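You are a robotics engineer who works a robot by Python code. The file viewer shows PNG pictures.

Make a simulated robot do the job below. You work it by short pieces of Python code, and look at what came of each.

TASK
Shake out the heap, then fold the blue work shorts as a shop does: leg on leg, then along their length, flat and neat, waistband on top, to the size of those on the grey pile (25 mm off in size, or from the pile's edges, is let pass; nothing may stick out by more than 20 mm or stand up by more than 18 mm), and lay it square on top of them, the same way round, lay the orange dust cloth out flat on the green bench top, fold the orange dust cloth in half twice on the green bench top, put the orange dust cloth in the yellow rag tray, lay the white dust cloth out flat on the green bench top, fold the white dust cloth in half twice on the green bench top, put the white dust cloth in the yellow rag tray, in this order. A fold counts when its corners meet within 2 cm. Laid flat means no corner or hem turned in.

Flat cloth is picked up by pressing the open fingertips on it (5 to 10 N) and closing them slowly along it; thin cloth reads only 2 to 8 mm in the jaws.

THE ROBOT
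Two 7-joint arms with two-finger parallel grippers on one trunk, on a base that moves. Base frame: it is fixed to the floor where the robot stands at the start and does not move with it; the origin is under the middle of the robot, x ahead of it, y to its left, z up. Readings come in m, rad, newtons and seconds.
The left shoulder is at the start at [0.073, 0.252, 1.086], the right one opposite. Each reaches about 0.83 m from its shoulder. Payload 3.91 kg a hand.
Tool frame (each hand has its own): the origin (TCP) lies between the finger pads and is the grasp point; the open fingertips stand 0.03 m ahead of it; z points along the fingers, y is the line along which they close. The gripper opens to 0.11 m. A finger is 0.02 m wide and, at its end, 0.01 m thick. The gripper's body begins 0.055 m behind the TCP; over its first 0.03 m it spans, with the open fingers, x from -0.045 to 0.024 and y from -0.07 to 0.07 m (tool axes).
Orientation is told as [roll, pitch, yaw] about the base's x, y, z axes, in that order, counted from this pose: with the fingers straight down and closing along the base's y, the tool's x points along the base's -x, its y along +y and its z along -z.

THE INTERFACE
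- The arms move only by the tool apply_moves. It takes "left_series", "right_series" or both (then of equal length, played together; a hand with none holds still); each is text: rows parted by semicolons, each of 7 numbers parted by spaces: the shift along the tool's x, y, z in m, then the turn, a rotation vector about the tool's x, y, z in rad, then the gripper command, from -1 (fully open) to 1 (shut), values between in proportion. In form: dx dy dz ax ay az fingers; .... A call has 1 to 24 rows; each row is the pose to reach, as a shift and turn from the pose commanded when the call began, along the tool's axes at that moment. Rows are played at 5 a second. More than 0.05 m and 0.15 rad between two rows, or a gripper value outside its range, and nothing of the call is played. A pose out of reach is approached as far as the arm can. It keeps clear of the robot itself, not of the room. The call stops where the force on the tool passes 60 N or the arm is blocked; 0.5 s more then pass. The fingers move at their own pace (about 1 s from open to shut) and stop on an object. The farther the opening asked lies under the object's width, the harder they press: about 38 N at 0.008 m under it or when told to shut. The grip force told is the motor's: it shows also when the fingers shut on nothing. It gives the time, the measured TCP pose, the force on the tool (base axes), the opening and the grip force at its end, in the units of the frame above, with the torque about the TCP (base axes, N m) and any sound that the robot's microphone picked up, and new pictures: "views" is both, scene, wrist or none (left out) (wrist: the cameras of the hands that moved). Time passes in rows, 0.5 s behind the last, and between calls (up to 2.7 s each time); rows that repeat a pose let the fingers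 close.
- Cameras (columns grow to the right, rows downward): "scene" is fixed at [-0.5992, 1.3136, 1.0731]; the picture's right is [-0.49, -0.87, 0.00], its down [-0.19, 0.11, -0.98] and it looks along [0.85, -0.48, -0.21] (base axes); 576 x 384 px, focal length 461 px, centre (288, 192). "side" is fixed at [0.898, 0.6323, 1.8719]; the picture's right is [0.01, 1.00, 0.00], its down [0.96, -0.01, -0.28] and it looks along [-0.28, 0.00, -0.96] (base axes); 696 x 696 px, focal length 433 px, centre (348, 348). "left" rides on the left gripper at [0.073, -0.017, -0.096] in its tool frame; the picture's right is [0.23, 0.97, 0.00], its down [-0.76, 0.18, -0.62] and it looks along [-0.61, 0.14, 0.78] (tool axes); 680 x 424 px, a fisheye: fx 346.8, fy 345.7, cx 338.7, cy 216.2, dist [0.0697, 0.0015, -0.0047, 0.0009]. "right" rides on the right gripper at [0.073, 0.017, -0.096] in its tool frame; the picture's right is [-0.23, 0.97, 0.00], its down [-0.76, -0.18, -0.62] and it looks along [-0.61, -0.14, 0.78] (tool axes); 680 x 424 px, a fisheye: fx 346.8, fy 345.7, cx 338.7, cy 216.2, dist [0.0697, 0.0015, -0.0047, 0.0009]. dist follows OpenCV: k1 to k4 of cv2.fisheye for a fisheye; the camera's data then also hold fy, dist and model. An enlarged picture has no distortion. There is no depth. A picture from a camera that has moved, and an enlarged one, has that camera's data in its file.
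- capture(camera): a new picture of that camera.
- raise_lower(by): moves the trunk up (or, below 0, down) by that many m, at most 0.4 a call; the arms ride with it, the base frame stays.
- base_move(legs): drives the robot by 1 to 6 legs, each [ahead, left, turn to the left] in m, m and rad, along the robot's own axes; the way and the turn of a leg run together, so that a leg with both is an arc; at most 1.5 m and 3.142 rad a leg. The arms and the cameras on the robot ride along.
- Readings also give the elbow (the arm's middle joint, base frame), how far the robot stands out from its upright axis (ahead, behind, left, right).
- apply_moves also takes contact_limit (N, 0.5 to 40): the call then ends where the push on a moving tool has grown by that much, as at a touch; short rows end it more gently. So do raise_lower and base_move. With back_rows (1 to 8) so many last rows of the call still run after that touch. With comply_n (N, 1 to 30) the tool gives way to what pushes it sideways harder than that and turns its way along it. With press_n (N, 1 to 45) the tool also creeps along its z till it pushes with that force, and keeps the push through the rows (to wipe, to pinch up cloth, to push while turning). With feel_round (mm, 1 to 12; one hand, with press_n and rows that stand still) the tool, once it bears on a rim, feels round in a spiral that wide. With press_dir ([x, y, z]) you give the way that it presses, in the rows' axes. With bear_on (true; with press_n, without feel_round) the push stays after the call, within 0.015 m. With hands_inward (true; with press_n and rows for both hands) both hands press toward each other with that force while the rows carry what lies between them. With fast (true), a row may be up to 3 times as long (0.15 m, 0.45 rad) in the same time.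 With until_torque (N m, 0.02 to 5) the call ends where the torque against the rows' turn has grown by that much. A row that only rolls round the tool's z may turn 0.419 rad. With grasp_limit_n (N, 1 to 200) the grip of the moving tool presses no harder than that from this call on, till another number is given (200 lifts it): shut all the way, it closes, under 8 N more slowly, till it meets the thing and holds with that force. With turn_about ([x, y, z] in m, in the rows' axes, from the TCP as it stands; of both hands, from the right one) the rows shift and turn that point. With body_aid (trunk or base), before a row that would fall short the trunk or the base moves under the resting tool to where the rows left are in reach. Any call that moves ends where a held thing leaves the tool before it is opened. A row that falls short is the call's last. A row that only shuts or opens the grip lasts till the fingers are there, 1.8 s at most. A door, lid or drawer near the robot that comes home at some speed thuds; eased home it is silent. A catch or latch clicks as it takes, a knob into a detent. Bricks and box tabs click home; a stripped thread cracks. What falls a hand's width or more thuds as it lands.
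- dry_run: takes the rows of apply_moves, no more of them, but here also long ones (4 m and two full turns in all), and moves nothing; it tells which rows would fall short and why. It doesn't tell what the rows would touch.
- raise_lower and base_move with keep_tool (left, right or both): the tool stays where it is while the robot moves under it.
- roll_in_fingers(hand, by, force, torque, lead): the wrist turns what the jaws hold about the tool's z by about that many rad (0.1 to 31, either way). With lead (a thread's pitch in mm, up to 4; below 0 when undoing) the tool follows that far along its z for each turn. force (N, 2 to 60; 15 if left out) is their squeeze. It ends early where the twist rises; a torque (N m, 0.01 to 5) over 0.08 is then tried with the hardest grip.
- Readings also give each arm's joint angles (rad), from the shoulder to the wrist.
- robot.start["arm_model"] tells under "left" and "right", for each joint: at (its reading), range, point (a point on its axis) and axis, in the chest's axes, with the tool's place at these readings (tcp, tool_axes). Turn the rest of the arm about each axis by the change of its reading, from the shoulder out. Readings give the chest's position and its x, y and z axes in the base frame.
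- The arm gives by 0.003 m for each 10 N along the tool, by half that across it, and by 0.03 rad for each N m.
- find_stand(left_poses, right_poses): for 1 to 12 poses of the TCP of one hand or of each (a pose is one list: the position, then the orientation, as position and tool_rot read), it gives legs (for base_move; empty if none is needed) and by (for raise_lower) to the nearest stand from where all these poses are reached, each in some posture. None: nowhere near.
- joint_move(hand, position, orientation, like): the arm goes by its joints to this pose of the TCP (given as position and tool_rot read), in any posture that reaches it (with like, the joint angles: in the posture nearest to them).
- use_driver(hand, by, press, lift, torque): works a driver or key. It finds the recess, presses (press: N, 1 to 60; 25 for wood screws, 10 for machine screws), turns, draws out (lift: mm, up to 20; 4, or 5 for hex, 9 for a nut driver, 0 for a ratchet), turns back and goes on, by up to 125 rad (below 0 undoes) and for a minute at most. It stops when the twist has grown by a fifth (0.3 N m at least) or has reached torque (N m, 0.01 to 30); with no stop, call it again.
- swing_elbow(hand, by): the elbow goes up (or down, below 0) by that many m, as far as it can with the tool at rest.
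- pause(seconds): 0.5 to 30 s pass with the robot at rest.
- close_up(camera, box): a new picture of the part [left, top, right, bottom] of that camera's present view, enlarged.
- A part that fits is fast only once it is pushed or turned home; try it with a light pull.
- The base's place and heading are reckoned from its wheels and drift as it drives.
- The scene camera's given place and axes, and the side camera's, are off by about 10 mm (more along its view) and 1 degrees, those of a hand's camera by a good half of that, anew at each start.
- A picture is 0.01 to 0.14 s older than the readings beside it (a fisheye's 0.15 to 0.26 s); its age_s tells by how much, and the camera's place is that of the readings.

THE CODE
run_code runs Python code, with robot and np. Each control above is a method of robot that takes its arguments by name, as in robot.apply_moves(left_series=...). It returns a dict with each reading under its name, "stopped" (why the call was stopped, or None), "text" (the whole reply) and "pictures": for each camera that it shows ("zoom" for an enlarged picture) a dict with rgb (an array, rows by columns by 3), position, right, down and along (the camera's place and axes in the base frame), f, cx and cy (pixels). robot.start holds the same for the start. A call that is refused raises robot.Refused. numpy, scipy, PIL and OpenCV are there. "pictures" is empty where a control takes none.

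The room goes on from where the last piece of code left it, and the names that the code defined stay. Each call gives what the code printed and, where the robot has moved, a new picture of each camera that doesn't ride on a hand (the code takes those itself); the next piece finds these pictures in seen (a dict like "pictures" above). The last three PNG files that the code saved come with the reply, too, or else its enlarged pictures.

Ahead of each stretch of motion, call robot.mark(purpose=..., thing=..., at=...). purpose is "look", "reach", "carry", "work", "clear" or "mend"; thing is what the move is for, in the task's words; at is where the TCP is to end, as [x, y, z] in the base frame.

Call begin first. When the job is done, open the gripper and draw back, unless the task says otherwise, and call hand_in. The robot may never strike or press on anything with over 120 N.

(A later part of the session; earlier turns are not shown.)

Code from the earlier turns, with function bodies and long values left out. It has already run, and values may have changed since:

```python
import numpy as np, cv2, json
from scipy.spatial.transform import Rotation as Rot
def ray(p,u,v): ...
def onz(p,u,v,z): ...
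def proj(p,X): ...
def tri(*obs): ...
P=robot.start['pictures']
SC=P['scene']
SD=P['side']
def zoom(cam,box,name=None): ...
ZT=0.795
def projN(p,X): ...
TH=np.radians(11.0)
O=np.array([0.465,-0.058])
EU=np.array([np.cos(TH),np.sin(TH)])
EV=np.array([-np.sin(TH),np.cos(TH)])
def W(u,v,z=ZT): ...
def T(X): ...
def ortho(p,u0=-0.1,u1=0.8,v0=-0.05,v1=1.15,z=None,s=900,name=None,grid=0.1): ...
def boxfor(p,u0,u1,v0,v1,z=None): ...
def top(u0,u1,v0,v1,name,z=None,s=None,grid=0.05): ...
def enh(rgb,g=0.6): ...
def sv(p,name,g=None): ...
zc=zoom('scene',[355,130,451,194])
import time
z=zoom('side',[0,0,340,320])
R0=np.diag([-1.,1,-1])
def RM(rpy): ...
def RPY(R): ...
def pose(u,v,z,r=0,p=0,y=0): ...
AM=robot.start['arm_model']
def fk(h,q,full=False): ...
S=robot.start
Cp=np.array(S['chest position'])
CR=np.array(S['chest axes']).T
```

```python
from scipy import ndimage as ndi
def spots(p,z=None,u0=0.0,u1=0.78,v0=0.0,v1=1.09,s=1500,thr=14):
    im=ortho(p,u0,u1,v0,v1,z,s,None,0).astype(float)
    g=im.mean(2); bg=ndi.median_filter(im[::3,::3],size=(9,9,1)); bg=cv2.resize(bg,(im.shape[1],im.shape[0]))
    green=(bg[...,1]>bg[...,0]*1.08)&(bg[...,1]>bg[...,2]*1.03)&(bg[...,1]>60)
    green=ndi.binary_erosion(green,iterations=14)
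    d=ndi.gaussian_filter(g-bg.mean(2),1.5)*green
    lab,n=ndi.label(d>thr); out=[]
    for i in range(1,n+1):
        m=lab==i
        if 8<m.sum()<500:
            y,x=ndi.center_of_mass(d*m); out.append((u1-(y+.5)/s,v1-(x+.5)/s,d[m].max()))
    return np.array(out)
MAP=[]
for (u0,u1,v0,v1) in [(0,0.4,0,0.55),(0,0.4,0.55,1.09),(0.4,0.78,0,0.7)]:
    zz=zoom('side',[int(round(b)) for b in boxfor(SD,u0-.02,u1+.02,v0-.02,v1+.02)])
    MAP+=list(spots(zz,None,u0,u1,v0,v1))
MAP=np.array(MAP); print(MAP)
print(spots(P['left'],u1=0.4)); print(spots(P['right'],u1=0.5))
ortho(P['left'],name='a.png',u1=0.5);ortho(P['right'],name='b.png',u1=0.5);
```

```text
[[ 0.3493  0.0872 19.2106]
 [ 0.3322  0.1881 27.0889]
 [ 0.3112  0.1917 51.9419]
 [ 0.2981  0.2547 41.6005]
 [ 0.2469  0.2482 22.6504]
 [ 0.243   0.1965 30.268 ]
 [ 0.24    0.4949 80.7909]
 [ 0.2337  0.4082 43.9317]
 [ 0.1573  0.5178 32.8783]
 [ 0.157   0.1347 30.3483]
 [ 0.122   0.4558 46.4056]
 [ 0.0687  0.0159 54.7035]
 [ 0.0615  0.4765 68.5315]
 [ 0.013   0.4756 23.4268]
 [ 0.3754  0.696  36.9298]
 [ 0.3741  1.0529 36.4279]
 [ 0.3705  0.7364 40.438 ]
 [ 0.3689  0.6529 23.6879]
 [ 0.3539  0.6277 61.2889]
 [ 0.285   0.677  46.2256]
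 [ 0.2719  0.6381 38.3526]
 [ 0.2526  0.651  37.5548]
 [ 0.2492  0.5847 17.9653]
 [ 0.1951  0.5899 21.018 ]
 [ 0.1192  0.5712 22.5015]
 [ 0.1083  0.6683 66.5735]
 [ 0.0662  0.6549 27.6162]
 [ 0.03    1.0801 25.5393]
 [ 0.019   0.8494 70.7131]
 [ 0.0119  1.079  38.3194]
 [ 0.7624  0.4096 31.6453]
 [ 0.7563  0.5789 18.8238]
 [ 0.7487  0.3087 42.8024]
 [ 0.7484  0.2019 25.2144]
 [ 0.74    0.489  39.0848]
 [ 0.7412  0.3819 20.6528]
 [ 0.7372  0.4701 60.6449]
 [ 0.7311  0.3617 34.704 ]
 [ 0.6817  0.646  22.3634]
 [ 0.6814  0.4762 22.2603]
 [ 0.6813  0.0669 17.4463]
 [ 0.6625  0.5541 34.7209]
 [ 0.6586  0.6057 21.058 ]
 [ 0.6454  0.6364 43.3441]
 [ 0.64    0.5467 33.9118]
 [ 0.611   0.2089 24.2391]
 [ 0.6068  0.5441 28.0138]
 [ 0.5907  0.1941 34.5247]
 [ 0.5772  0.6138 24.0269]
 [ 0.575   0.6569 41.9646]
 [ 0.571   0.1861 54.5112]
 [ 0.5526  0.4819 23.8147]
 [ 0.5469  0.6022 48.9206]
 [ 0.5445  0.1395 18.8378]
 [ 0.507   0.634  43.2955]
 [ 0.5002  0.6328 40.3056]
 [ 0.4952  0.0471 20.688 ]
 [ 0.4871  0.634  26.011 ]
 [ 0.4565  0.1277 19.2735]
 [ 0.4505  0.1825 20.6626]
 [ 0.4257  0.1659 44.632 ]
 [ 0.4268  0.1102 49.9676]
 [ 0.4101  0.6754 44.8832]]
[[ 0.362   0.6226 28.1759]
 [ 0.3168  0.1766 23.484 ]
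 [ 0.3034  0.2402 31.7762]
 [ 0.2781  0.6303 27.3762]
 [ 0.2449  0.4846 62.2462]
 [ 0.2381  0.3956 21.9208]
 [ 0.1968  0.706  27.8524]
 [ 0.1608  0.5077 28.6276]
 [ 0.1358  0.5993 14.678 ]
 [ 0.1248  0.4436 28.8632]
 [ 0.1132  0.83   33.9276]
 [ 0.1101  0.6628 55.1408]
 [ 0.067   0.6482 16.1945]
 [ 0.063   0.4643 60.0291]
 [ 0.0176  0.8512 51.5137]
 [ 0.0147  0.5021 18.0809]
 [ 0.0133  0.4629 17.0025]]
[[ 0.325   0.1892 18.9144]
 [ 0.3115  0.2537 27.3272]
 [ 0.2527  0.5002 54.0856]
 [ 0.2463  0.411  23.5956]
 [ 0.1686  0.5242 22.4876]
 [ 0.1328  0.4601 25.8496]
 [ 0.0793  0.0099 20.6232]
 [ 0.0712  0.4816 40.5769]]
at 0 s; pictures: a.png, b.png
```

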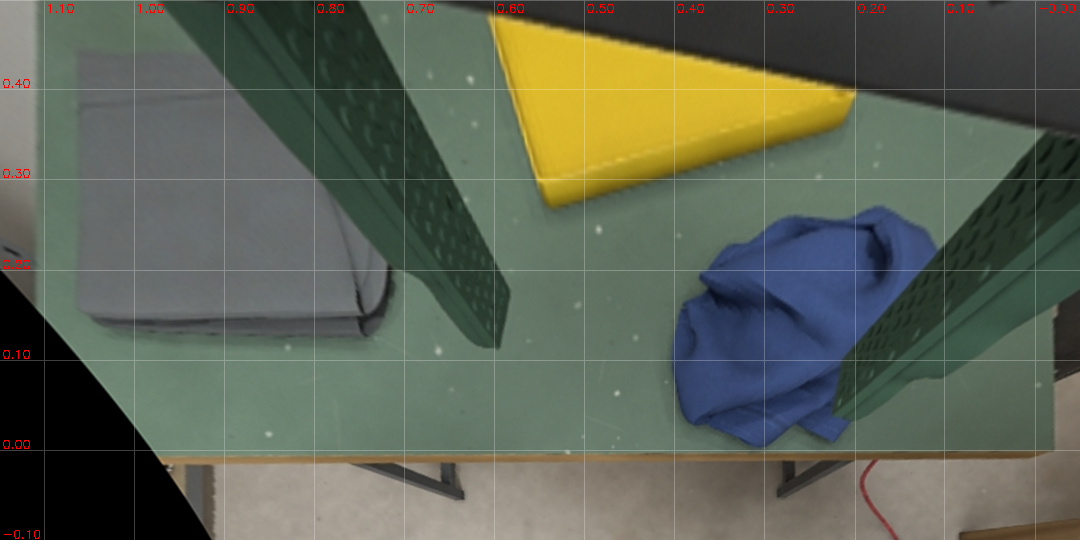

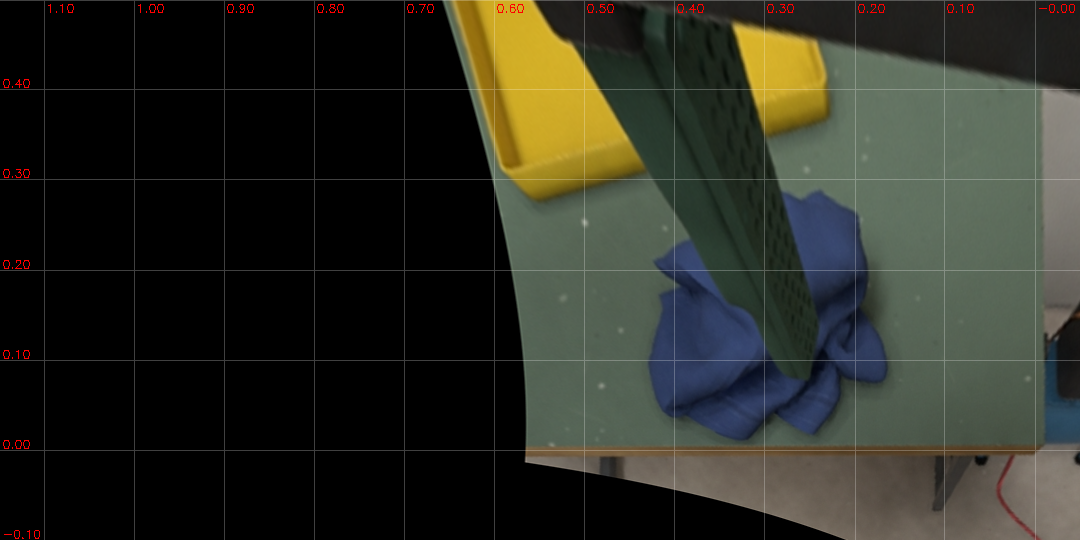

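```python
from scipy.optimize import least_squares
from scipy.interpolate import PchipInterpolator
from scipy.spatial.transform import RotationSpline, Slerp
ST=dict(robot.start); GR={'left':-1.,'right':-1.}
def upd(r):
    for k,v in r.items():
        if k!='pictures': ST[k]=v
    return r
def cur(h): return np.array(ST[h+'_position']),RM(ST[h+'_tool_rot'])
def Rz(a): return Rot.from_euler('z',np.radians(a)).as_matrix()
def ORI(yaw=0,tilt=0,tdir=0):
    """yaw of hand rel. to bench; fingers leaned by tilt deg toward bench direction tdir (0=+U, 90=+V)"""
    a=np.radians(tdir)+TH; ax=np.array([np.sin(a),-np.cos(a),0])
    return Rot.from_rotvec(ax*np.radians(tilt)).as_matrix()@Rz(yaw+np.degrees(TH))@R0
def gw(w): return float(np.clip(1-2*w/0.11,-1,1))
def plan(wps,step=0.04,rstep=0.13,n=None,start=None):
    """wps: {hand:[(pos,R,grip),..]} equal lengths -> {hand:[(p,R,g) rows]}"""
    H=list(wps); K=len(wps[H[0]]); seq={}
    for h in H:
        p,R=start[h][:2] if start else cur(h); s=[(p,R,GR[h])]
        for w in wps[h]:
            w=tuple(w)+(None,)*(3-len(w))
            s.append((s[-1][0] if w[0] is None else np.array(w[0],float),s[-1][1] if w[1] is None else w[1],s[-1][2] if w[2] is None else w[2]))
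        seq[h]=s
    d=[max(max(np.linalg.norm(seq[h][i+1][0]-seq[h][i][0])/step,Rot.from_matrix(seq[h][i][1].T@seq[h][i+1][1]).magnitude()/rstep,0.5) for h in H) for i in range(K)]
    t=np.r_[0,np.cumsum(d)]; N=n or int(np.ceil(t[-1]))
    while True:
        ts=np.linspace(0,t[-1],N+1); out={}; ok=True
        for h in H:
            s=seq[h]; pp=PchipInterpolator(t,np.array([a[0] for a in s]))(ts)
            RR=Slerp(t,Rot.from_matrix([a[1] for a in s]))(np.clip(ts,0,t[-1])); gg=np.interp(ts,t,[a[2] for a in s])
            if np.linalg.norm(np.diff(pp,axis=0),axis=1).max()>max(0.049,step*1.2 if step>0.05 else 0) or (RR[:-1].inv()*RR[1:]).magnitude().max()>max(0.148,rstep*1.1 if rstep>0.15 else 0): ok=False
            out[h]=[(pp[i],RR[i].as_matrix(),gg[i]) for i in range(1,N+1)]
        if ok: return out
        N+=1
def ser(h,rows,start=None):
    p0,Rs=start or cur(h)
    return '; '.join(' '.join('%.5f'%x for x in list(Rs.T@(p-p0))+list(Rot.from_matrix(Rs.T@R).as_rotvec())+[np.clip(g,-1,1)]) for p,R,g in rows)
def stat():
    for h in('left','right'):
        print(h,'T',T(ST[h+'_position']),'rpy',np.round(np.degrees(ST[h+'_tool_rot']),0),'F',ST[h+'_contact_force'],'w',ST[h+'_gripper_width'],'gf',ST[h+'_grasp_force'],'q',np.round(ST[h+'_joint angles'],2))
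    b=ST['robot x, y, heading']; print('base',T([b[0],b[1],0])[:2],round(np.degrees(b[2]-TH),1),'chest',T(ST['chest position']),'t',ST['t'])
def extra(r):
    L=[l for l in r['text'].split('\n') if not l.startswith(('t:','left_','right_','trunk travel','robot x','stands out','chest '))]
    if L: print('>>',' | '.join(L))
def play(rows,**kw):
    H=list(rows); N=len(rows[H[0]]); k=int(np.ceil(N/24)); m=int(np.ceil(N/k)); r=None
    for i in range(0,N,m):
        a={h+'_series':ser(h,rows[h][i:i+m]) for h in H}
        r=upd(robot.apply_moves(**a,**kw)); extra(r)
        for h in H: GR[h]=rows[h][i:i+m][-1][2]
        if r['stopped']: print('STOPPED',r['stopped']); break
    return r
def go(left=None,right=None,step=0.04,rstep=0.13,n=None,hold=0,**kw):
    w={h:v for h,v in(('left',left),('right',right)) if v}
    rows=plan(w,step,rstep,n)
    for h in rows: rows[h]+= [rows[h][-1]]*hold
    return play(rows,**kw)
def dry(left=None,right=None,step=0.04,rstep=0.13):
    w={h:v for h,v in(('left',left),('right',right)) if v}
    rows=plan(w,step,rstep); N=len(next(iter(rows.values())))
    idx=np.unique(np.round(np.linspace(0,N-1,min(N,24))).astype(int))
    print('dry',N,robot.dry_run(**{h+'_series':ser(h,[rows[h][i] for i in idx]) for h in rows})['text'])
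def legto(u,v,hd):
    b=ST['robot x, y, heading']; d=W(u,v)[:2]-np.array(b[:2]); c,s=np.cos(b[2]),np.sin(b[2])
    dx,dy=c*d[0]+s*d[1],-s*d[0]+c*d[1]; dt=np.radians(hd)+TH-b[2]
    if abs(dt)>1e-4:
        M=np.array([[np.sin(dt),-(1-np.cos(dt))],[1-np.cos(dt),np.sin(dt)]])/dt; dx,dy=np.linalg.solve(M,[dx,dy])
    return [float(dx),float(dy),float(dt)]
def drive(u,v,hd=0,**kw):
    r=upd(robot.base_move(legs=[legto(u,v,hd)],**kw)); extra(r)
    if r['stopped']: print('STOPPED',r['stopped'])
    return r
def mark(purpose,thing,at): robot.mark(purpose=purpose,thing=thing,at=[float(x) for x in at])
def chest_at(stand=None):
    Cp=np.array(ST['chest position']);CR=np.array(ST['chest axes']).T
    if stand is None: return Cp,CR
    b=ST['robot x, y, heading']; Q=Rz(stand[2]+np.degrees(TH-b[2])); B=W(stand[0],stand[1],0)
    return B+Q@(Cp-np.array([b[0],b[1],0])),Q@CR
def ik(h,p,R,stand=None,q0=None,tries=1):
    Cp,CR=chest_at(stand); pc=CR.T@(p-Cp); Rc=CR.T@R; lo,hi=np.array(AM[h]['range']).T; lo=lo+.04;hi=hi-.04
    q0=np.clip(np.array(ST[h+'_joint angles'] if q0 is None else q0),lo+1e-3,hi-1e-3); best=None; rng=np.random.default_rng(0)
    for k in range(tries):
        qs=q0 if k==0 else rng.uniform(lo,hi)
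        def f(q):
            a,b=fk(h,q); return np.r_[(a-pc),0.2*Rot.from_matrix(b@Rc.T).as_rotvec(),0.002*(q-q0)]
        s=least_squares(f,qs,bounds=(lo,hi),max_nfev=60); e=np.linalg.norm(f(s.x)[:6])
        if best is None or e<best[0]-1e-3: best=(e,s.x)
        if e<0.002: break
    pts=fk(h,best[1],True)[2]
    return round(best[0],3),np.round(best[1],2),T(Cp+CR@pts[3])
for st in [(-0.25,0.35,0),(-0.30,0.35,0)]:
  for yaw in(0,180):
    for tl in (30,40,50):
        print(st,yaw,tl,ik('left',W(0.30,0.557,0.825),ORI(yaw+16,tl,16),st,tries=3),ik('left',W(0.55,0.56,0.825),ORI(yaw,tl,0),st,tries=3))
```

```text
(-0.25, 0.35, 0) 0 30 (np.float64(0.0), array([-0.75,  2.53,  0.9 ,  1.98,  1.  , -1.1 ,  1.86]), array([0.1043, 0.7742, 1.1482])) (np.float64(0.0), array([ 1.83,  0.1 , -0.93,  0.43,  0.77, -1.05,  0.28]), array([0.151 , 0.6114, 1.0125]))
(-0.25, 0.35, 0) 0 40 (np.float64(0.0), array([-0.8 ,  2.53,  0.91,  2.05,  0.75, -1.22,  2.02]), array([0.1072, 0.7742, 1.1339])) (np.float64(0.0), array([ 1.68,  0.22, -0.88,  0.78,  0.58, -1.  ,  0.45]), array([0.1333, 0.6527, 0.9673]))
(-0.25, 0.35, 0) 0 50 (np.float64(0.0), array([-0.88,  2.53,  0.92,  2.1 ,  0.51, -1.37,  2.11]), array([0.1103, 0.7739, 1.1107])) (np.float64(0.0), array([ 1.56,  0.27, -0.81,  0.95,  0.38, -0.9 ,  0.55]), array([0.1154, 0.668 , 0.9345]))
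(-0.25, 0.35, 0) 180 30 (np.float64(0.0), array([-0.75,  2.53,  0.9 ,  1.98,  1.  , -1.1 , -1.29]), array([0.1043, 0.7742, 1.1483])) (np.float64(0.0), array([ 2.12,  0.05, -2.53,  0.42, -0.81,  0.73,  0.29]), array([0.1587, 0.6017, 1.0662]))
(-0.25, 0.35, 0) 180 40 (np.float64(0.0), array([-0.8 ,  2.53,  0.91,  2.05,  0.75, -1.22, -1.13]), array([0.1071, 0.7742, 1.1341])) (np.float64(0.0), array([ 2.22,  0.15, -2.53,  0.77, -1.25,  0.45,  0.73]), array([0.1574, 0.6345, 1.099 ]))
(-0.25, 0.35, 0) 180 50 (np.float64(0.0), array([-0.88,  2.53,  0.92,  2.1 ,  0.51, -1.37, -1.03]), array([0.1103, 0.7739, 1.111 ])) (np.float64(0.0), array([ 1.89,  0.38, -1.62,  0.94, -2.36,  0.7 ,  0.98]), array([0.1375, 0.6981, 1.017 ]))
(-0.3, 0.35, 0) 0 30 (np.float64(0.0), array([-0.89,  2.53,  1.08,  1.78,  1.03, -1.13,  1.65]), array([0.0612, 0.7719, 1.114 ])) (np.float64(0.037), array([ 1.95,  0.03, -1.56,  0.18,  1.42, -0.8 ,  0.21]), array([0.1044, 0.5811, 1.0329]))
(-0.3, 0.35, 0) 0 40 (np.float64(0.0), array([-0.91,  2.53,  1.05,  1.86,  0.78, -1.18,  1.83]), array([0.0616, 0.7722, 1.1074])) (np.float64(0.018), array([ 1.9 ,  0.03, -1.28,  0.19,  1.09, -0.69,  0.25]), array([0.103 , 0.5817, 1.0243]))
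(-0.3, 0.35, 0) 0 50 (np.float64(0.0), array([-0.97,  2.53,  1.05,  1.92,  0.53, -1.29,  1.96]), array([0.0623, 0.7723, 1.0905])) (np.float64(0.003), array([ 1.83,  0.02, -0.94,  0.22,  0.68, -0.56,  0.29]), array([0.1003, 0.584 , 1.0109]))
(-0.3, 0.35, 0) 180 30 (np.float64(0.0), array([-0.89,  2.53,  1.08,  1.78,  1.03, -1.13, -1.49]), array([0.0612, 0.7719, 1.1141])) (np.float64(0.037), array([ 2.  ,  0.02, -2.19,  0.19, -1.09,  0.74,  0.2 ]), array([0.1045, 0.5818, 1.033 ]))
(-0.3, 0.35, 0) 180 40 (np.float64(0.0), array([-0.91,  2.53,  1.05,  1.86,  0.78, -1.18, -1.31]), array([0.0615, 0.7723, 1.1076])) (np.float64(0.018), array([ 1.97,  0.02, -2.08,  0.19, -1.26,  0.61,  0.25]), array([0.103 , 0.5812, 1.0248]))
(-0.3, 0.35, 0) 180 50 (np.float64(0.0), array([-0.97,  2.53,  1.05,  1.92,  0.53, -1.29, -1.18]), array([0.0623, 0.7723, 1.0908])) (np.float64(0.003), array([ 1.96, -0.01, -2.48,  0.19, -0.93,  0.41,  0.31]), array([0.1008, 0.5804, 1.0141]))
at 0 s; pictures: none, as the robot has not moved
```

```python
TRAY0=[T(onz(SD,*q,0.825))[:2] for q in [(182,415),(305,356),(352,446),(222,514)]]
ZTRAY0=zoom('side',[160,335,370,535])
mark('reach','yellow rag tray',W(0.30,0.557,0.83))
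t0=time.time(); r=drive(-0.25,0.33,0); print(time.time()-t0); stat()
L=robot.capture(camera='left')['pictures']['left']; Rr=robot.capture(camera='right')['pictures']['right']
sv(L,'a.png');sv(Rr,'b.png')
```

```text
2.282759189605713
left T [0.0742 0.6718 1.1003] rpy [-0. -0. 11.] F [-0.4, -0.1, 0.0] w 0.1098 gf 0.1 q [ 0.59  2.08  0.42  2.2   2.26 -1.61  0.74]
right T [0.1073 0.3731 1.0851] rpy [ 0. -0. 11.] F [0.0, 0.1, 0.2] w 0.1103 gf 0.0 q [ 2.28  0.03 -1.16  1.75 -1.31  1.94 -1.34]
base [-0.2553  0.3242] 0.5 chest [-0.1993  0.3239  1.097 ] t 2.7
at 3 s; pictures: scene, side, a.png, b.png
```

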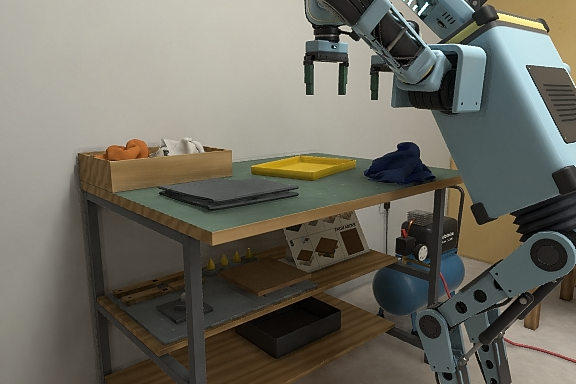

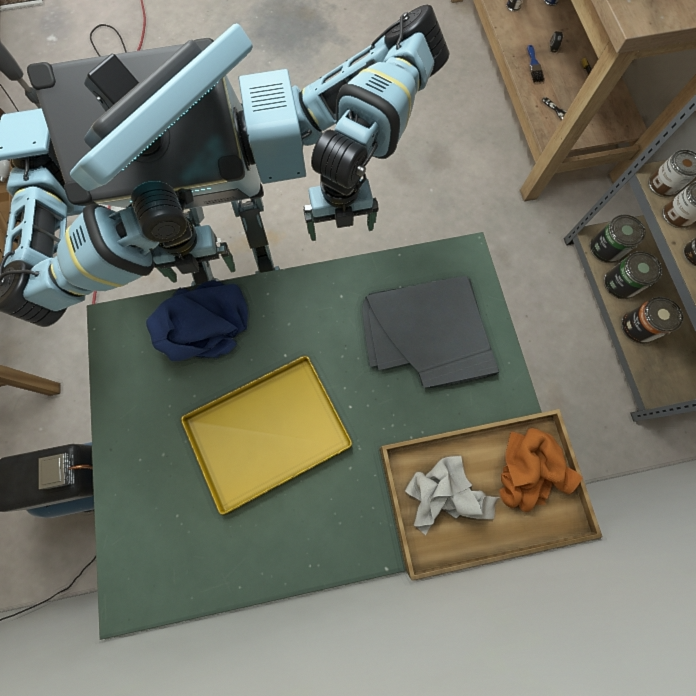

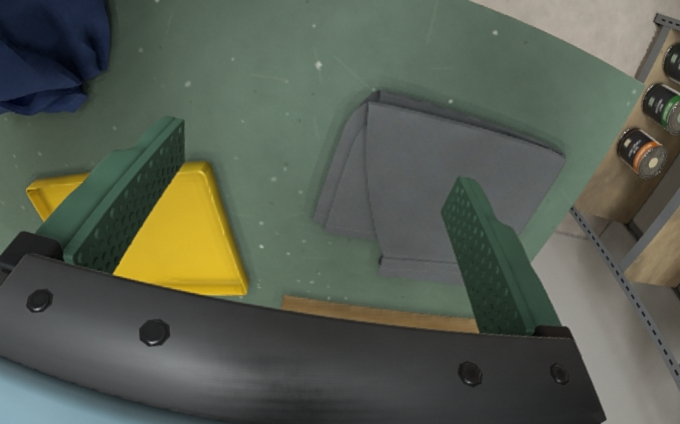

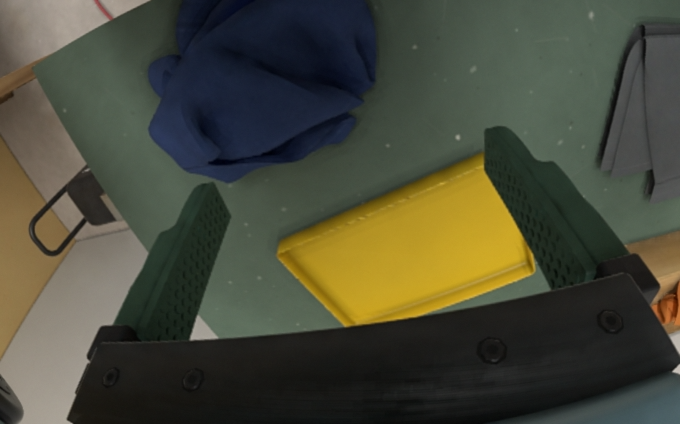

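```python
def match(p,tol=0.02,**kw):
    s=spots(p,thr=10,**kw); 
    if len(s)==0: return None
    pr=[]
    best=None
    for a in s:
        for m in MAP:
            d=m[:2]-a[:2]
            if np.linalg.norm(d)<0.04:
                D=np.linalg.norm((s[:,None,:2]+d)-MAP[None,:,:2],axis=2).min(1); sc=np.exp(-(D/0.007)**2).sum()
                if best is None or sc>best[0]: best=(sc,d)
    D=np.linalg.norm((s[:,None,:2]+best[1])-MAP[None,:,:2],axis=2); j=D.argmin(1); ok=D.min(1)<0.013
    px=np.array([projN(p,W(*a[:2])) for a in s[ok]]); X=np.array([W(*m[:2]) for m in MAP[j[ok]]])
    return px,X
def moved(p,dx):
    q=dict(p); Rm=Rot.from_rotvec(dx[3:]).as_matrix(); q['position']=p['position']+dx[:3]
    for k in('right','down','along'): q[k]=Rm@p[k]
    return q
def pnp(p,m):
    px,X=m
    s=least_squares(lambda dx:(projN(moved(p,dx),X)-px).ravel(),np.zeros(6),loss='soft_l1',f_scale=0.7)
    return s.x,np.abs(s.fun).mean(),len(px)
OBS=[]
for nm,p in(('left',P['left']),('right',P['right']),('left',L),('right',Rr)):
    m=match(p); OBS.append((nm,p,m)); x,e,n=pnp(p,m); print(nm,x[:3],np.degrees(x[3:]),e,n)
zp=zoom('left',[300,70,580,300]); sv(zp,'a.png',1.3)
```

```text
left [-0.0033  0.0184 -0.0118] [-0.4389 -0.5511 -0.4927] 0.17771405653202477 16
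right [-0.0097  0.0058 -0.0103] [-0.2901 -0.5495 -0.2915] 0.1581341674766799 11
left [ 0.0016  0.0181 -0.0092] [-0.1317 -0.541  -0.8456] 0.17941397779383145 21
right [-0.0029  0.0039 -0.0112] [ 0.0291 -0.5048 -0.6105] 0.11539021939847345 15
at 3 s; pictures: a.png
```

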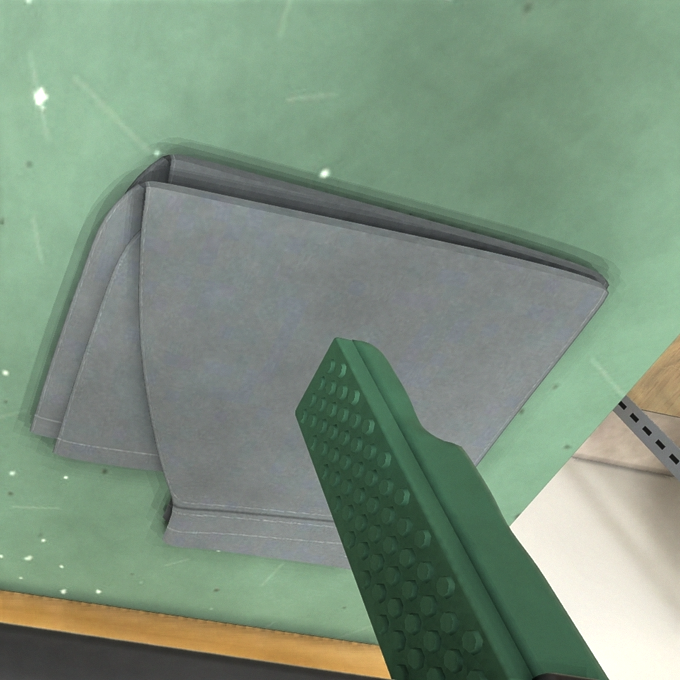

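```python
SD0=dict(SD); SC0=dict(SC); MAPPX=np.array([projN(SD0,W(*m[:2])) for m in MAP])
CAL={'side':np.zeros(6),'zt':0.80,'left':np.zeros(6),'right':np.zeros(6),'drift':{0:np.zeros(3)}}
STAND=1; OB=[]; TOUCH=[]
def addobs(h,p,Rt,stand,m):
    px,X=m; idx=[int(np.argmin(np.linalg.norm(MAP[:,:2]-T(x)[:2],axis=1))) for x in X]
    OB.append(dict(h=h,p={k:v for k,v in p.items() if k!='rgb'},Rt=Rt,stand=stand,px=px,idx=np.array(idx),b=np.array(ST['robot x, y, heading'][:2]) if stand else np.zeros(2)))
addobs('left',P['left'],RM(S['left_tool_rot']),0,OBS[0][2]);addobs('right',P['right'],RM(S['right_tool_rot']),0,OBS[1][2])
addobs('left',L,cur('left')[1],1,OBS[2][2]);addobs('right',Rr,cur('right')[1],1,OBS[3][2])
def rays(p,px):
    d=p['along']+((px[:,0]-p['cx'])/p['f'])[:,None]*p['right']+((px[:,1]-p['cy'])/p['f'])[:,None]*p['down']; return d
def fixw(p,Rt,c): return moved(p,np.r_[Rt@c[:3],Rt@c[3:]])
def drifted(p,d,b):
    q=moved(p,np.array([0,0,0,0,0,d[2]])); B=np.r_[b,0]; q['position']=B+Rot.from_euler('z',d[2]).apply(p['position']-B)+np.r_[d[:2],0]; return q
def bundle():
    ss=sorted({o['stand'] for o in OB}-{0})
    def un(x): return x[:6],x[6],{'left':x[7:13],'right':x[13:19]},{0:np.zeros(3),**{s:x[19+3*i:22+3*i] for i,s in enumerate(ss)}}
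    def f(x):
        sd,zt,hc,dr=un(x); c=moved(SD0,sd); d=rays(c,MAPPX); X=c['position']+d*((zt-c['position'][2])/d[:,2])[:,None]
        r=[sd/np.array([.008,.008,.012,.015,.015,.015]),hc['left']/np.r_[[.005]*3,[.008]*3],hc['right']/np.r_[[.005]*3,[.008]*3]]
        prev=0
        for s in ss: r.append((dr[s]-dr[prev])/np.array([.01,.01,.015])); prev=s
        for z in TOUCH: r.append([(zt-z)/0.001])
        for o in OB:
            q=drifted(fixw(o['p'],o['Rt'],hc[o['h']]),dr[o['stand']],o['b']); e=(projN(q,X[o['idx']])-o['px']).ravel()
            r.append(np.sign(e)*np.sqrt(2*(np.sqrt(1+(e/0.7)**2)-1))*min(1,np.sqrt(8/len(o['idx']))))
        return np.concatenate(r)
    x0=np.r_[CAL['side'],CAL['zt'],CAL['left'],CAL['right'],np.concatenate([CAL['drift'].get(s,np.zeros(3)) for s in ss])]
    s=least_squares(f,x0,x_scale=0.01); sd,zt,hc,dr=un(s.x); CAL.update(side=sd,zt=zt,drift=dr,**hc)
    sig=np.sqrt(np.diag(np.linalg.inv(s.jac.T@s.jac)))
    print('rms',np.sqrt(np.mean(s.fun**2)).round(2),'side',sd,'zt',round(zt,4),'+-',sig[6].round(4),'\nL',hc['left'],'R',hc['right'],'\ndrift',dr[ss[-1]],'+-',sig[-3:])
bundle()
```

```text
rms 0.33 side [-0.0048 -0.0059  0.0045 -0.0026 -0.0029  0.0071] zt 0.8079 +- 0.0056 
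L [-0.0032  0.0068  0.0003  0.0072 -0.0066  0.0012] R [ 0.0013 -0.0045  0.0005  0.0021 -0.0072 -0.0029] 
drift [ 0.0011  0.0015 -0.0078] +- [0.0018 0.0029 0.002 ]
at 3 s; pictures: none, as the robot has not moved
```

```python
zA=zoom('side',[70,290,110,330]); zB=zoom('side',[463,213,503,253])
def DR(): return CAL['drift'].get(STAND,CAL['drift'][max(CAL['drift'])])
def toW(p,R=None):
    d=DR(); B=np.r_[ST['robot x, y, heading'][:2],0]; Q=Rot.from_euler('z',d[2]).as_matrix()
    q=B+Q@(np.array(p,float)-B)+np.r_[d[:2],0]
    return q if R is None else (q,Q@R)
def cur(h): return toW(ST[h+'_position'],RM(ST[h+'_tool_rot']))
def basep():
    b=ST['robot x, y, heading']; d=DR(); return np.array(b)+d
def fixp(cam,p):
    if cam=='side': return moved(p,CAL['side'])
    if cam=='scene': return moved(p,CAL.get('scene',np.zeros(6)))
    return drifted(fixw(p,RM(ST[cam+'_tool_rot']),CAL[cam]),DR(),np.array(ST['robot x, y, heading'][:2]))
def cap(cam,name=None,g=None):
    raw=robot.capture(camera=cam)['pictures'][cam]; p=fixp(cam,raw); p['raw']=raw
    if name: sv(p,name,g)
    return p
def zoom(cam,box,name=None,g=None):
    p=fixp(cam,robot.close_up(camera=cam,box=[int(round(b)) for b in box])['pictures']['zoom'])
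    if name: sv(p,name,g)
    return p
def recal(frame=False):
    global SD,SC,ZT,MAP,O,TH,EU,EV
    SD=fixp('side',SD0); SC=fixp('scene',SC0); ZT=CAL['zt']
    if frame:
        A=onz(SD,87,306,ZT);B=onz(SD,483,233,ZT); O=A[:2]; TH=np.arctan2(*(B-A)[[1,0]])-np.pi/2
        EU=np.array([np.cos(TH),np.sin(TH)]); EV=np.array([-np.sin(TH),np.cos(TH)]); print('frame',O,np.degrees(TH),np.linalg.norm(B-A))
    MAP=np.array([T(onz(SD,*q,ZT)) for q in MAPPX])
def W(u,v,z=None): 
    q=O+u*EU+v*EV; return np.array([q[0],q[1],ZT if z is None else z])
def stat():
    for h in('left','right'):
        print(h,'T',T(cur(h)[0]),'rpy',np.round(np.degrees(ST[h+'_tool_rot']),0),'F',ST[h+'_contact_force'],'w',ST[h+'_gripper_width'],'gf',ST[h+'_grasp_force'],'q',np.round(ST[h+'_joint angles'],2))
    b=basep(); print('base',T([b[0],b[1],0])[:2],round(np.degrees(b[2]-TH),1),'chest',T(toW(ST['chest position'])),'t',ST['t'])
def legto(u,v,hd):
    b=basep(); d=W(u,v)[:2]-b[:2]; c,s=np.cos(b[2]),np.sin(b[2])
    dx,dy=c*d[0]+s*d[1],-s*d[0]+c*d[1]; dt=np.radians(hd)+TH-b[2]
    if abs(dt)>1e-4:
        M=np.array([[np.sin(dt),-(1-np.cos(dt))],[1-np.cos(dt),np.sin(dt)]])/dt; dx,dy=np.linalg.solve(M,[dx,dy])
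    return [float(dx),float(dy),float(dt)]
def drive(u,v,hd=0,**kw):
    global STAND
    r=upd(robot.base_move(legs=[legto(u,v,hd)],**kw)); extra(r); STAND+=1
    if r['stopped']: print('STOPPED',r['stopped'])
    return r
def calib(hands=('left','right'),run=True):
    for h in hands:
        p=cap(h)
        try:
            s=spots(p,thr=10); assert len(s)>=3
            best=None
            for a in s:
                for m in MAP:
                    d=m[:2]-a[:2]
                    if np.linalg.norm(d)<0.035:
                        D=np.linalg.norm((s[:,None,:2]+d)-MAP[None,:,:2],axis=2).min(1); sc=np.exp(-(D/0.005)**2).sum()
                        if best is None or sc>best[0]: best=(sc,d)
            D=np.linalg.norm((s[:,None,:2]+best[1])-MAP[None,:,:2],axis=2); j=D.argmin(1); ok=D.min(1)<0.007
            print(h,'spots',len(s),'matched',ok.sum(),'shift',best[1])
            if ok.sum()<3: continue
            px=np.array([projN(p,W(*a[:2])) for a in s[ok]])
            OB.append(dict(h=h,p={k:v for k,v in p['raw'].items() if k!='rgb'},Rt=RM(ST[h+'_tool_rot']),stand=STAND,px=px,idx=j[ok],b=np.array(ST['robot x, y, heading'][:2])))
        except Exception as e: print(h,'no match',repr(e))
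    if run: bundle(); recal()
recal(True)
TRAY0=np.array([T(onz(SD,*q,ZT+0.03)) for q in [(182,415),(305,356),(352,446),(222,514)]]); print(TRAY0)
L=cap('left');Rr=cap('right')
print(T(tri((L,205,162),(Rr,489,154),(SD,305,356))[0]),tri((L,246,294),(Rr,535,274),(SD,352,446)),T(tri((L,246,294),(Rr,535,274),(SD,352,446))[0]))
stat()
```

```text
frame [ 0.4713 -0.065 ] 11.296413497798662 1.0854007746161427
[[0.343  0.2295 0.8379]
 [0.2577 0.5427 0.8379]
 [0.4945 0.6132 0.8379]
 [0.5828 0.2966 0.8379]]
[0.2575 0.5375 0.8171] (array([0.8354, 0.6336, 0.8366]), [0.0019772661648435694, 0.001994663209640079, 0.0008246390769507286]) [0.4938 0.6137 0.8366]
left T [0.077  0.6782 1.1003] rpy [-0. -0. 11.] F [-0.4, -0.1, 0.0] w 0.1098 gf 0.1 q [ 0.59  2.08  0.42  2.2   2.26 -1.61  0.74]
right T [0.1061 0.3791 1.0851] rpy [ 0. -0. 11.] F [0.0, 0.1, 0.2] w 0.1103 gf 0.0 q [ 2.28  0.03 -1.16  1.75 -1.31  1.94 -1.34]
base [-0.2571  0.3349] -0.3 chest [-0.201   0.3338  1.097 ] t 2.7
at 3 s; pictures: 028_zoom.png, 029_zoom.png
```

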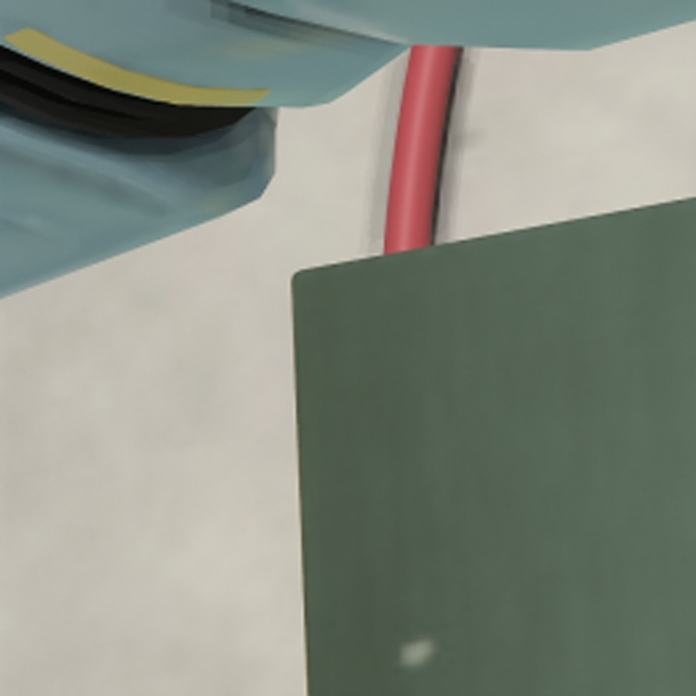

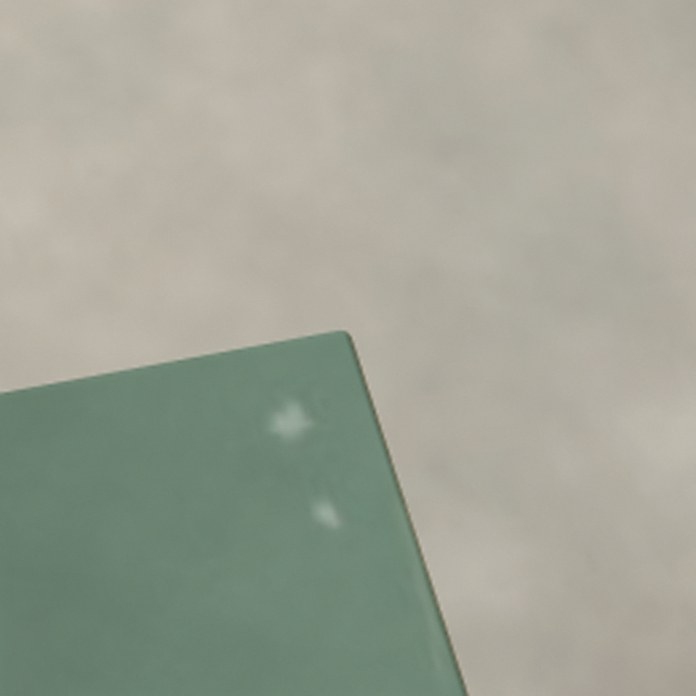

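```python
g1=W(0.292,0.5555,0.851); Rg=ORI(16.5,30,16.5)
pre=g1-0.07*Rg[:,2]
dry(left=[(pre,Rg,gw(0.045)),(g1,),(W(0.535,0.55,0.853),ORI(0,30,0))])
mark('reach','yellow rag tray',g1)
t0=time.time(); go(left=[(pre,Rg,gw(0.045))]); print(time.time()-t0); stat()
calib(('left',))
L=cap('left'); im=L['rgb'].copy()
for q in [g1+0.03*Rg[:,2]]+[W(*c) for c in TRAY0]: cv2.circle(im,tuple(int(x) for x in projN(L,q)),3,(255,0,0),1)
sv(im,'a.png')
```

```text
dry 17 left hand would fall short: row 16, 17 (row 16: joint 1, 2 at its end (1 is at the shoulder); short by 0.042 m and 0.035 rad; another posture of the arm reaches the last pose; with body_aid the robot looks for a place from which the rows are in reach)
>> left joints allow a turn about the tool's z of: [4.887, -1.222]
1.3084135055541992
left T [0.2579 0.5463 0.9115] rpy [  0. -30.  28.] F [-0.1, 0.1, 0.2] w 0.0452 gf 0.0 q [-0.44  2.49  0.83  2.15  1.22 -1.12  1.84]
right T [0.1059 0.3788 1.0854] rpy [ 0. -0. 11.] F [-0.3, 0.5, -0.7] w 0.1103 gf 0.0 q [ 2.28  0.03 -1.16  1.74 -1.31  1.94 -1.34]
base [-0.257  0.335] -0.3 chest [-0.2011  0.3333  1.0948] t 4.8
left spots 10 matched 8 shift [0.0009 0.003 ]
rms 0.38 side [-0.0039 -0.006   0.0099 -0.002  -0.0052  0.0034] zt 0.8065 +- 0.0037 
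L [-0.0038  0.0091 -0.0014  0.0091 -0.0024  0.0056] R [ 0.0029 -0.005  -0.0005  0.0022 -0.0065  0.0004] 
drift [ 0.0024  0.0031 -0.0084] +- [0.0011 0.0024 0.0019]
at 5 s; pictures: scene, side, a.png
```

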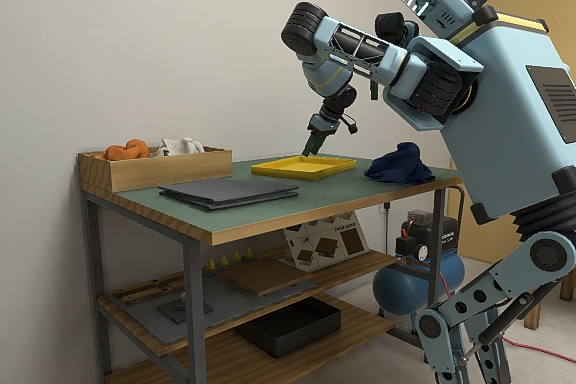

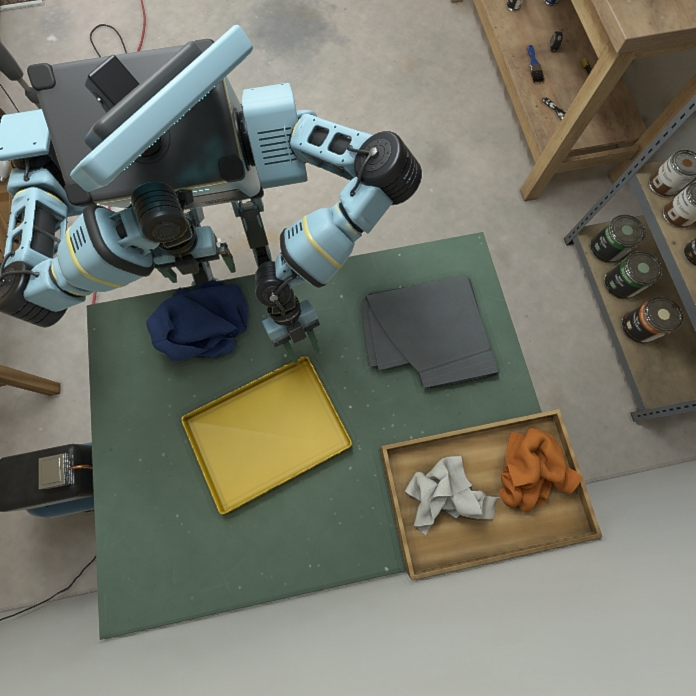

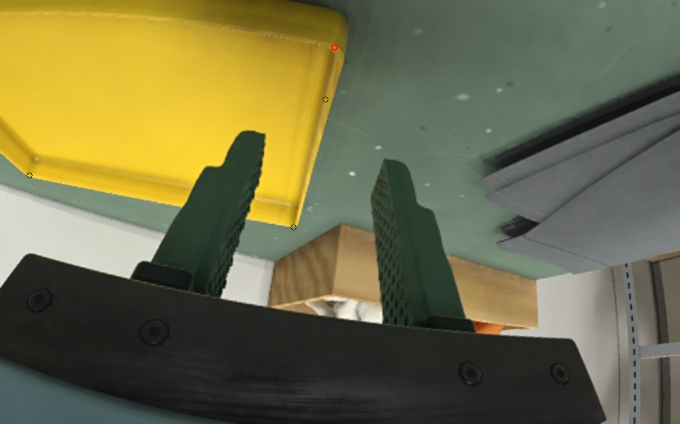

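```python
for tl,v in[(40,0.56),(45,0.56),(45,0.58),(48,0.575)]:
    Rg=ORI(16.5,tl,16.5); s,c=np.sin(np.radians(tl)),np.cos(np.radians(tl))
    tip=W(0.300,0.5575,ZT+0.011+0.01*s); g1=tip-0.03*Rg[:,2]
    Re=ORI(0,tl,0); e1=W(0.545,v,ZT+0.011+0.01*s)-0.03*Re[:,2]
    print(tl,v,T(g1),T(e1)); dry(left=[(g1,Rg),(e1,Re)])
```

```text
40 0.56 [0.2815 0.552  0.8469] [0.5257 0.56   0.8469]
dry 10 left hand would fall short: row 9, 10 (row 9: joint 1, 2 at its end (1 is at the shoulder); short by 0.006 m and 0.0 rad; another posture of the arm reaches the last pose; with body_aid the robot looks for a place from which the rows are in reach)
45 0.56 [0.2797 0.5515 0.8458] [0.5238 0.56   0.8458]
dry 10 left hand would fall short: row 10 (row 10: joint 1, 2 at its end (1 is at the shoulder); short by 0.042 m and 0.035 rad; another posture of the arm reaches the last pose; with body_aid the robot looks for a place from which the rows are in reach)
45 0.58 [0.2797 0.5515 0.8458] [0.5238 0.58   0.8458]
dry 10 left hand would fall short: row 10 (row 10: joint 1, 2 at its end (1 is at the shoulder); short by 0.027 m and 0.017 rad; another posture of the arm reaches the last pose; with body_aid the robot looks for a place from which the rows are in reach)
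48 0.575 [0.2786 0.5512 0.845 ] [0.5227 0.575  0.845 ]
dry 11 left hand would fall short: row 11 (row 11: joint 1, 2 at its end (1 is at the shoulder); short by 0.025 m and 0.017 rad; another posture of the arm reaches the last pose; with body_aid the robot looks for a place from which the rows are in reach)
at 5 s; pictures: scene, side
```

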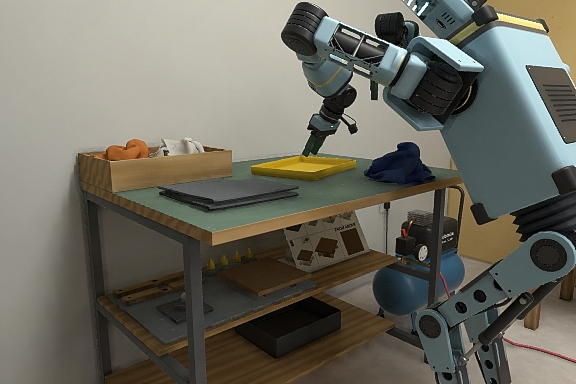

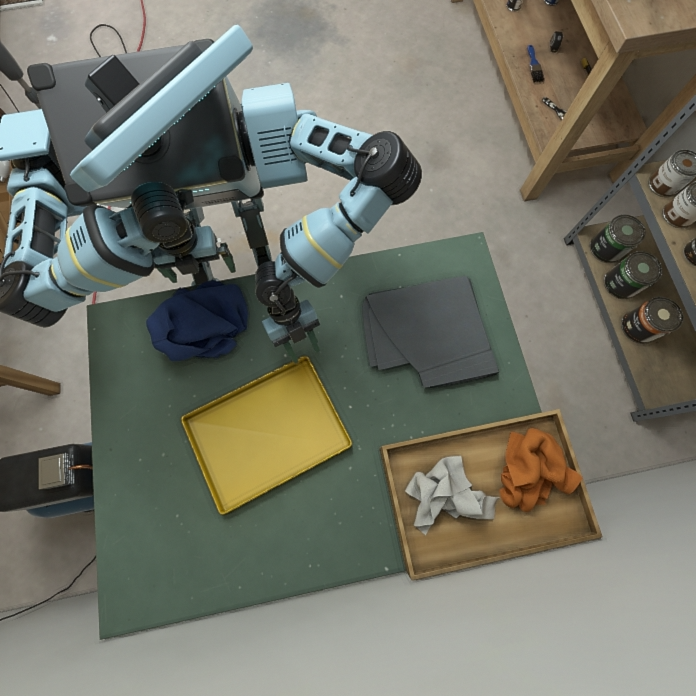

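```python
tl=40; Rg=ORI(16.5,tl,16.5); s=np.sin(np.radians(tl))
g1=W(0.293,0.5555,ZT+0.011+0.01*s)-0.03*Rg[:,2]
mark('reach','yellow rag tray',g1)
go(left=[(g1,Rg,gw(0.035))],contact_limit=6)
go(left=[(None,None,1)],grasp_limit_n=20,n=1); stat()
Re=ORI(0,tl,0); e1=W(0.525,0.57,ZT+0.012+0.01*s)-0.03*Re[:,2]
dry(left=[(e1,Re)])
p0=cur('left')[0]
mark('carry','yellow rag tray',e1)
Rm=Slerp([0,1],Rot.from_matrix([Rg,Re]))(0.1).as_matrix()
r=go(left=[(p0+0.1*(e1-p0),Rm)],contact_limit=10); stat()
cap('left','a.png');
```

```text
>> left joints allow a turn about the tool's z of: [5.061, -1.222]
>> left joints allow a turn about the tool's z of: [5.061, -1.222]
left T [0.2745 0.5491 0.8463] rpy [ -0. -40.  29.] F [0.1, -0.1, -0.4] w 0.0026 gf 38.1 q [-0.78  2.46  0.94  2.14  0.76 -1.28  2.01]
right T [0.1074 0.38   1.0852] rpy [ 0. -0. 11.] F [-0.5, -0.8, -0.2] w 0.1103 gf 0.1 q [ 2.27  0.03 -1.16  1.75 -1.31  1.94 -1.34]
base [-0.2554  0.3364] -0.3 chest [-0.1997  0.3352  1.0997] t 9.5
dry 6 left hand would fall short: row 6 (row 6: joint 1, 2 at its end (1 is at the shoulder); short by 0.029 m and 0.035 rad; another posture of the arm reaches the last pose; with body_aid the robot looks for a place from which the rows are in reach)
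>> left joints allow a turn about the tool's z of: [5.061, -1.222]
left T [0.2981 0.5513 0.8462] rpy [ -0. -40.  27.] F [0.1, -0.4, 0.5] w 0.0025 gf 19.9 q [-0.78  2.47  0.94  2.07  0.77 -1.2   1.93]
right T [0.1075 0.38   1.0853] rpy [ 0. -0. 11.] F [-0.3, -0.1, 0.6] w 0.1103 gf 0.2 q [ 2.27  0.03 -1.16  1.75 -1.31  1.94 -1.34]
base [-0.2554  0.3364] -0.3 chest [-0.1997  0.3352  1.0997] t 10.9
at 11 s; pictures: scene, side, a.png
```

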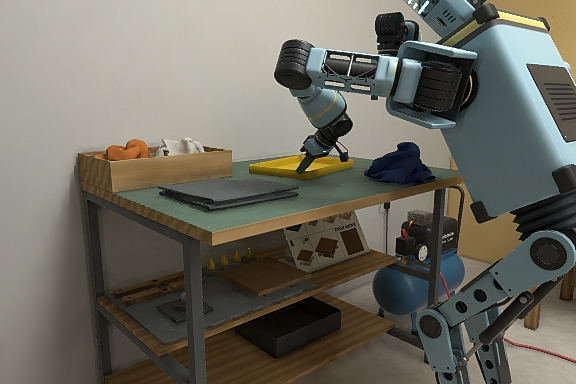

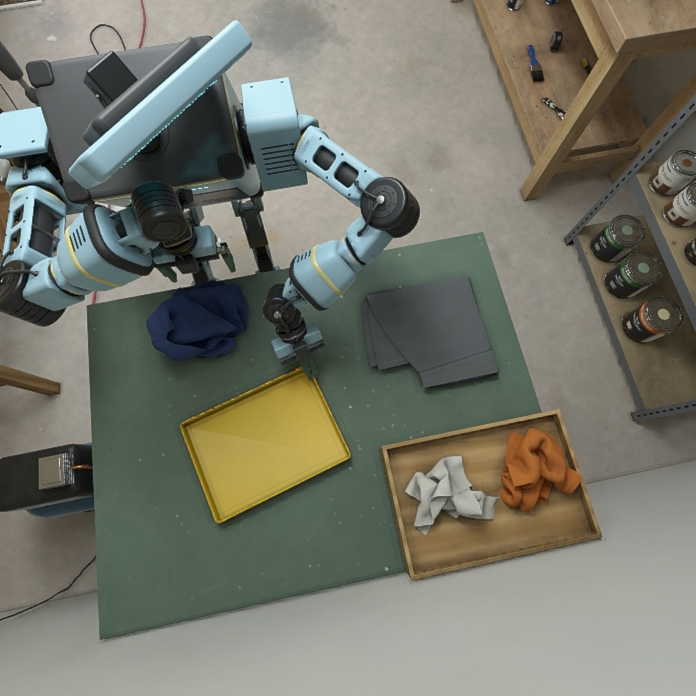

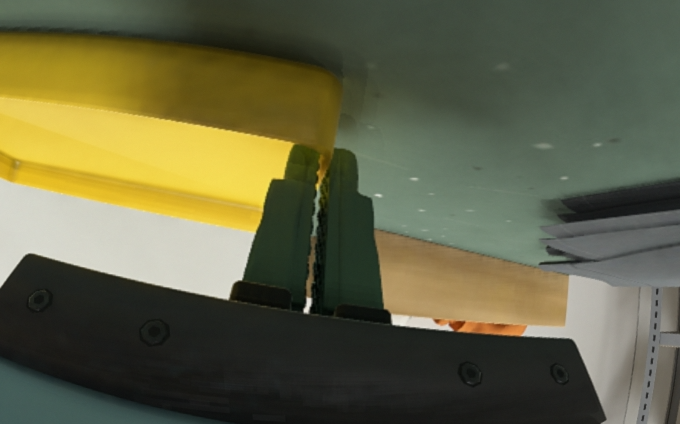

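```python
def dryok(left=None,right=None,**kw):
    w={h:v for h,v in(('left',left),('right',right)) if v}
    rows=plan(w,**kw); N=len(next(iter(rows.values())))
    idx=np.unique(np.round(np.linspace(0,N-1,min(N,24))).astype(int))
    t=robot.dry_run(**{h+'_series':ser(h,[rows[h][i] for i in idx]) for h in rows})['text']
    return 'short' not in t,t
best=None
for u in np.arange(0.55,0.47,-0.005):
    e1=W(u,0.585,ZT+0.012+0.01*s)-0.03*Re[:,2]
    ok,t=dryok(left=[(e1,Re)],step=0.025)
    if ok: best=u;break
print(best,t)
mark('carry','yellow rag tray',e1)
go(left=[(e1,Re)],step=0.025); stat()
```

```text
0.515 every row is in reach
>> left joints allow a turn about the tool's z of: [3.84, 0.0]
left T [0.4943 0.5883 0.8504] rpy [  0. -40.  12.] F [-0.8, -0.8, -1.2] w 0.0025 gf 19.9 q [-1.16  2.56  1.5   1.21  1.   -0.89  0.87]
right T [0.1076 0.3801 1.0852] rpy [ 0. -0. 11.] F [-0.2, 0.7, 0.9] w 0.1103 gf 0.0 q [ 2.28  0.03 -1.15  1.75 -1.31  1.95 -1.34]
base [-0.2554  0.3364] -0.3 chest [-0.2     0.3352  1.0966] t 13.4
at 13 s; pictures: scene, side
```

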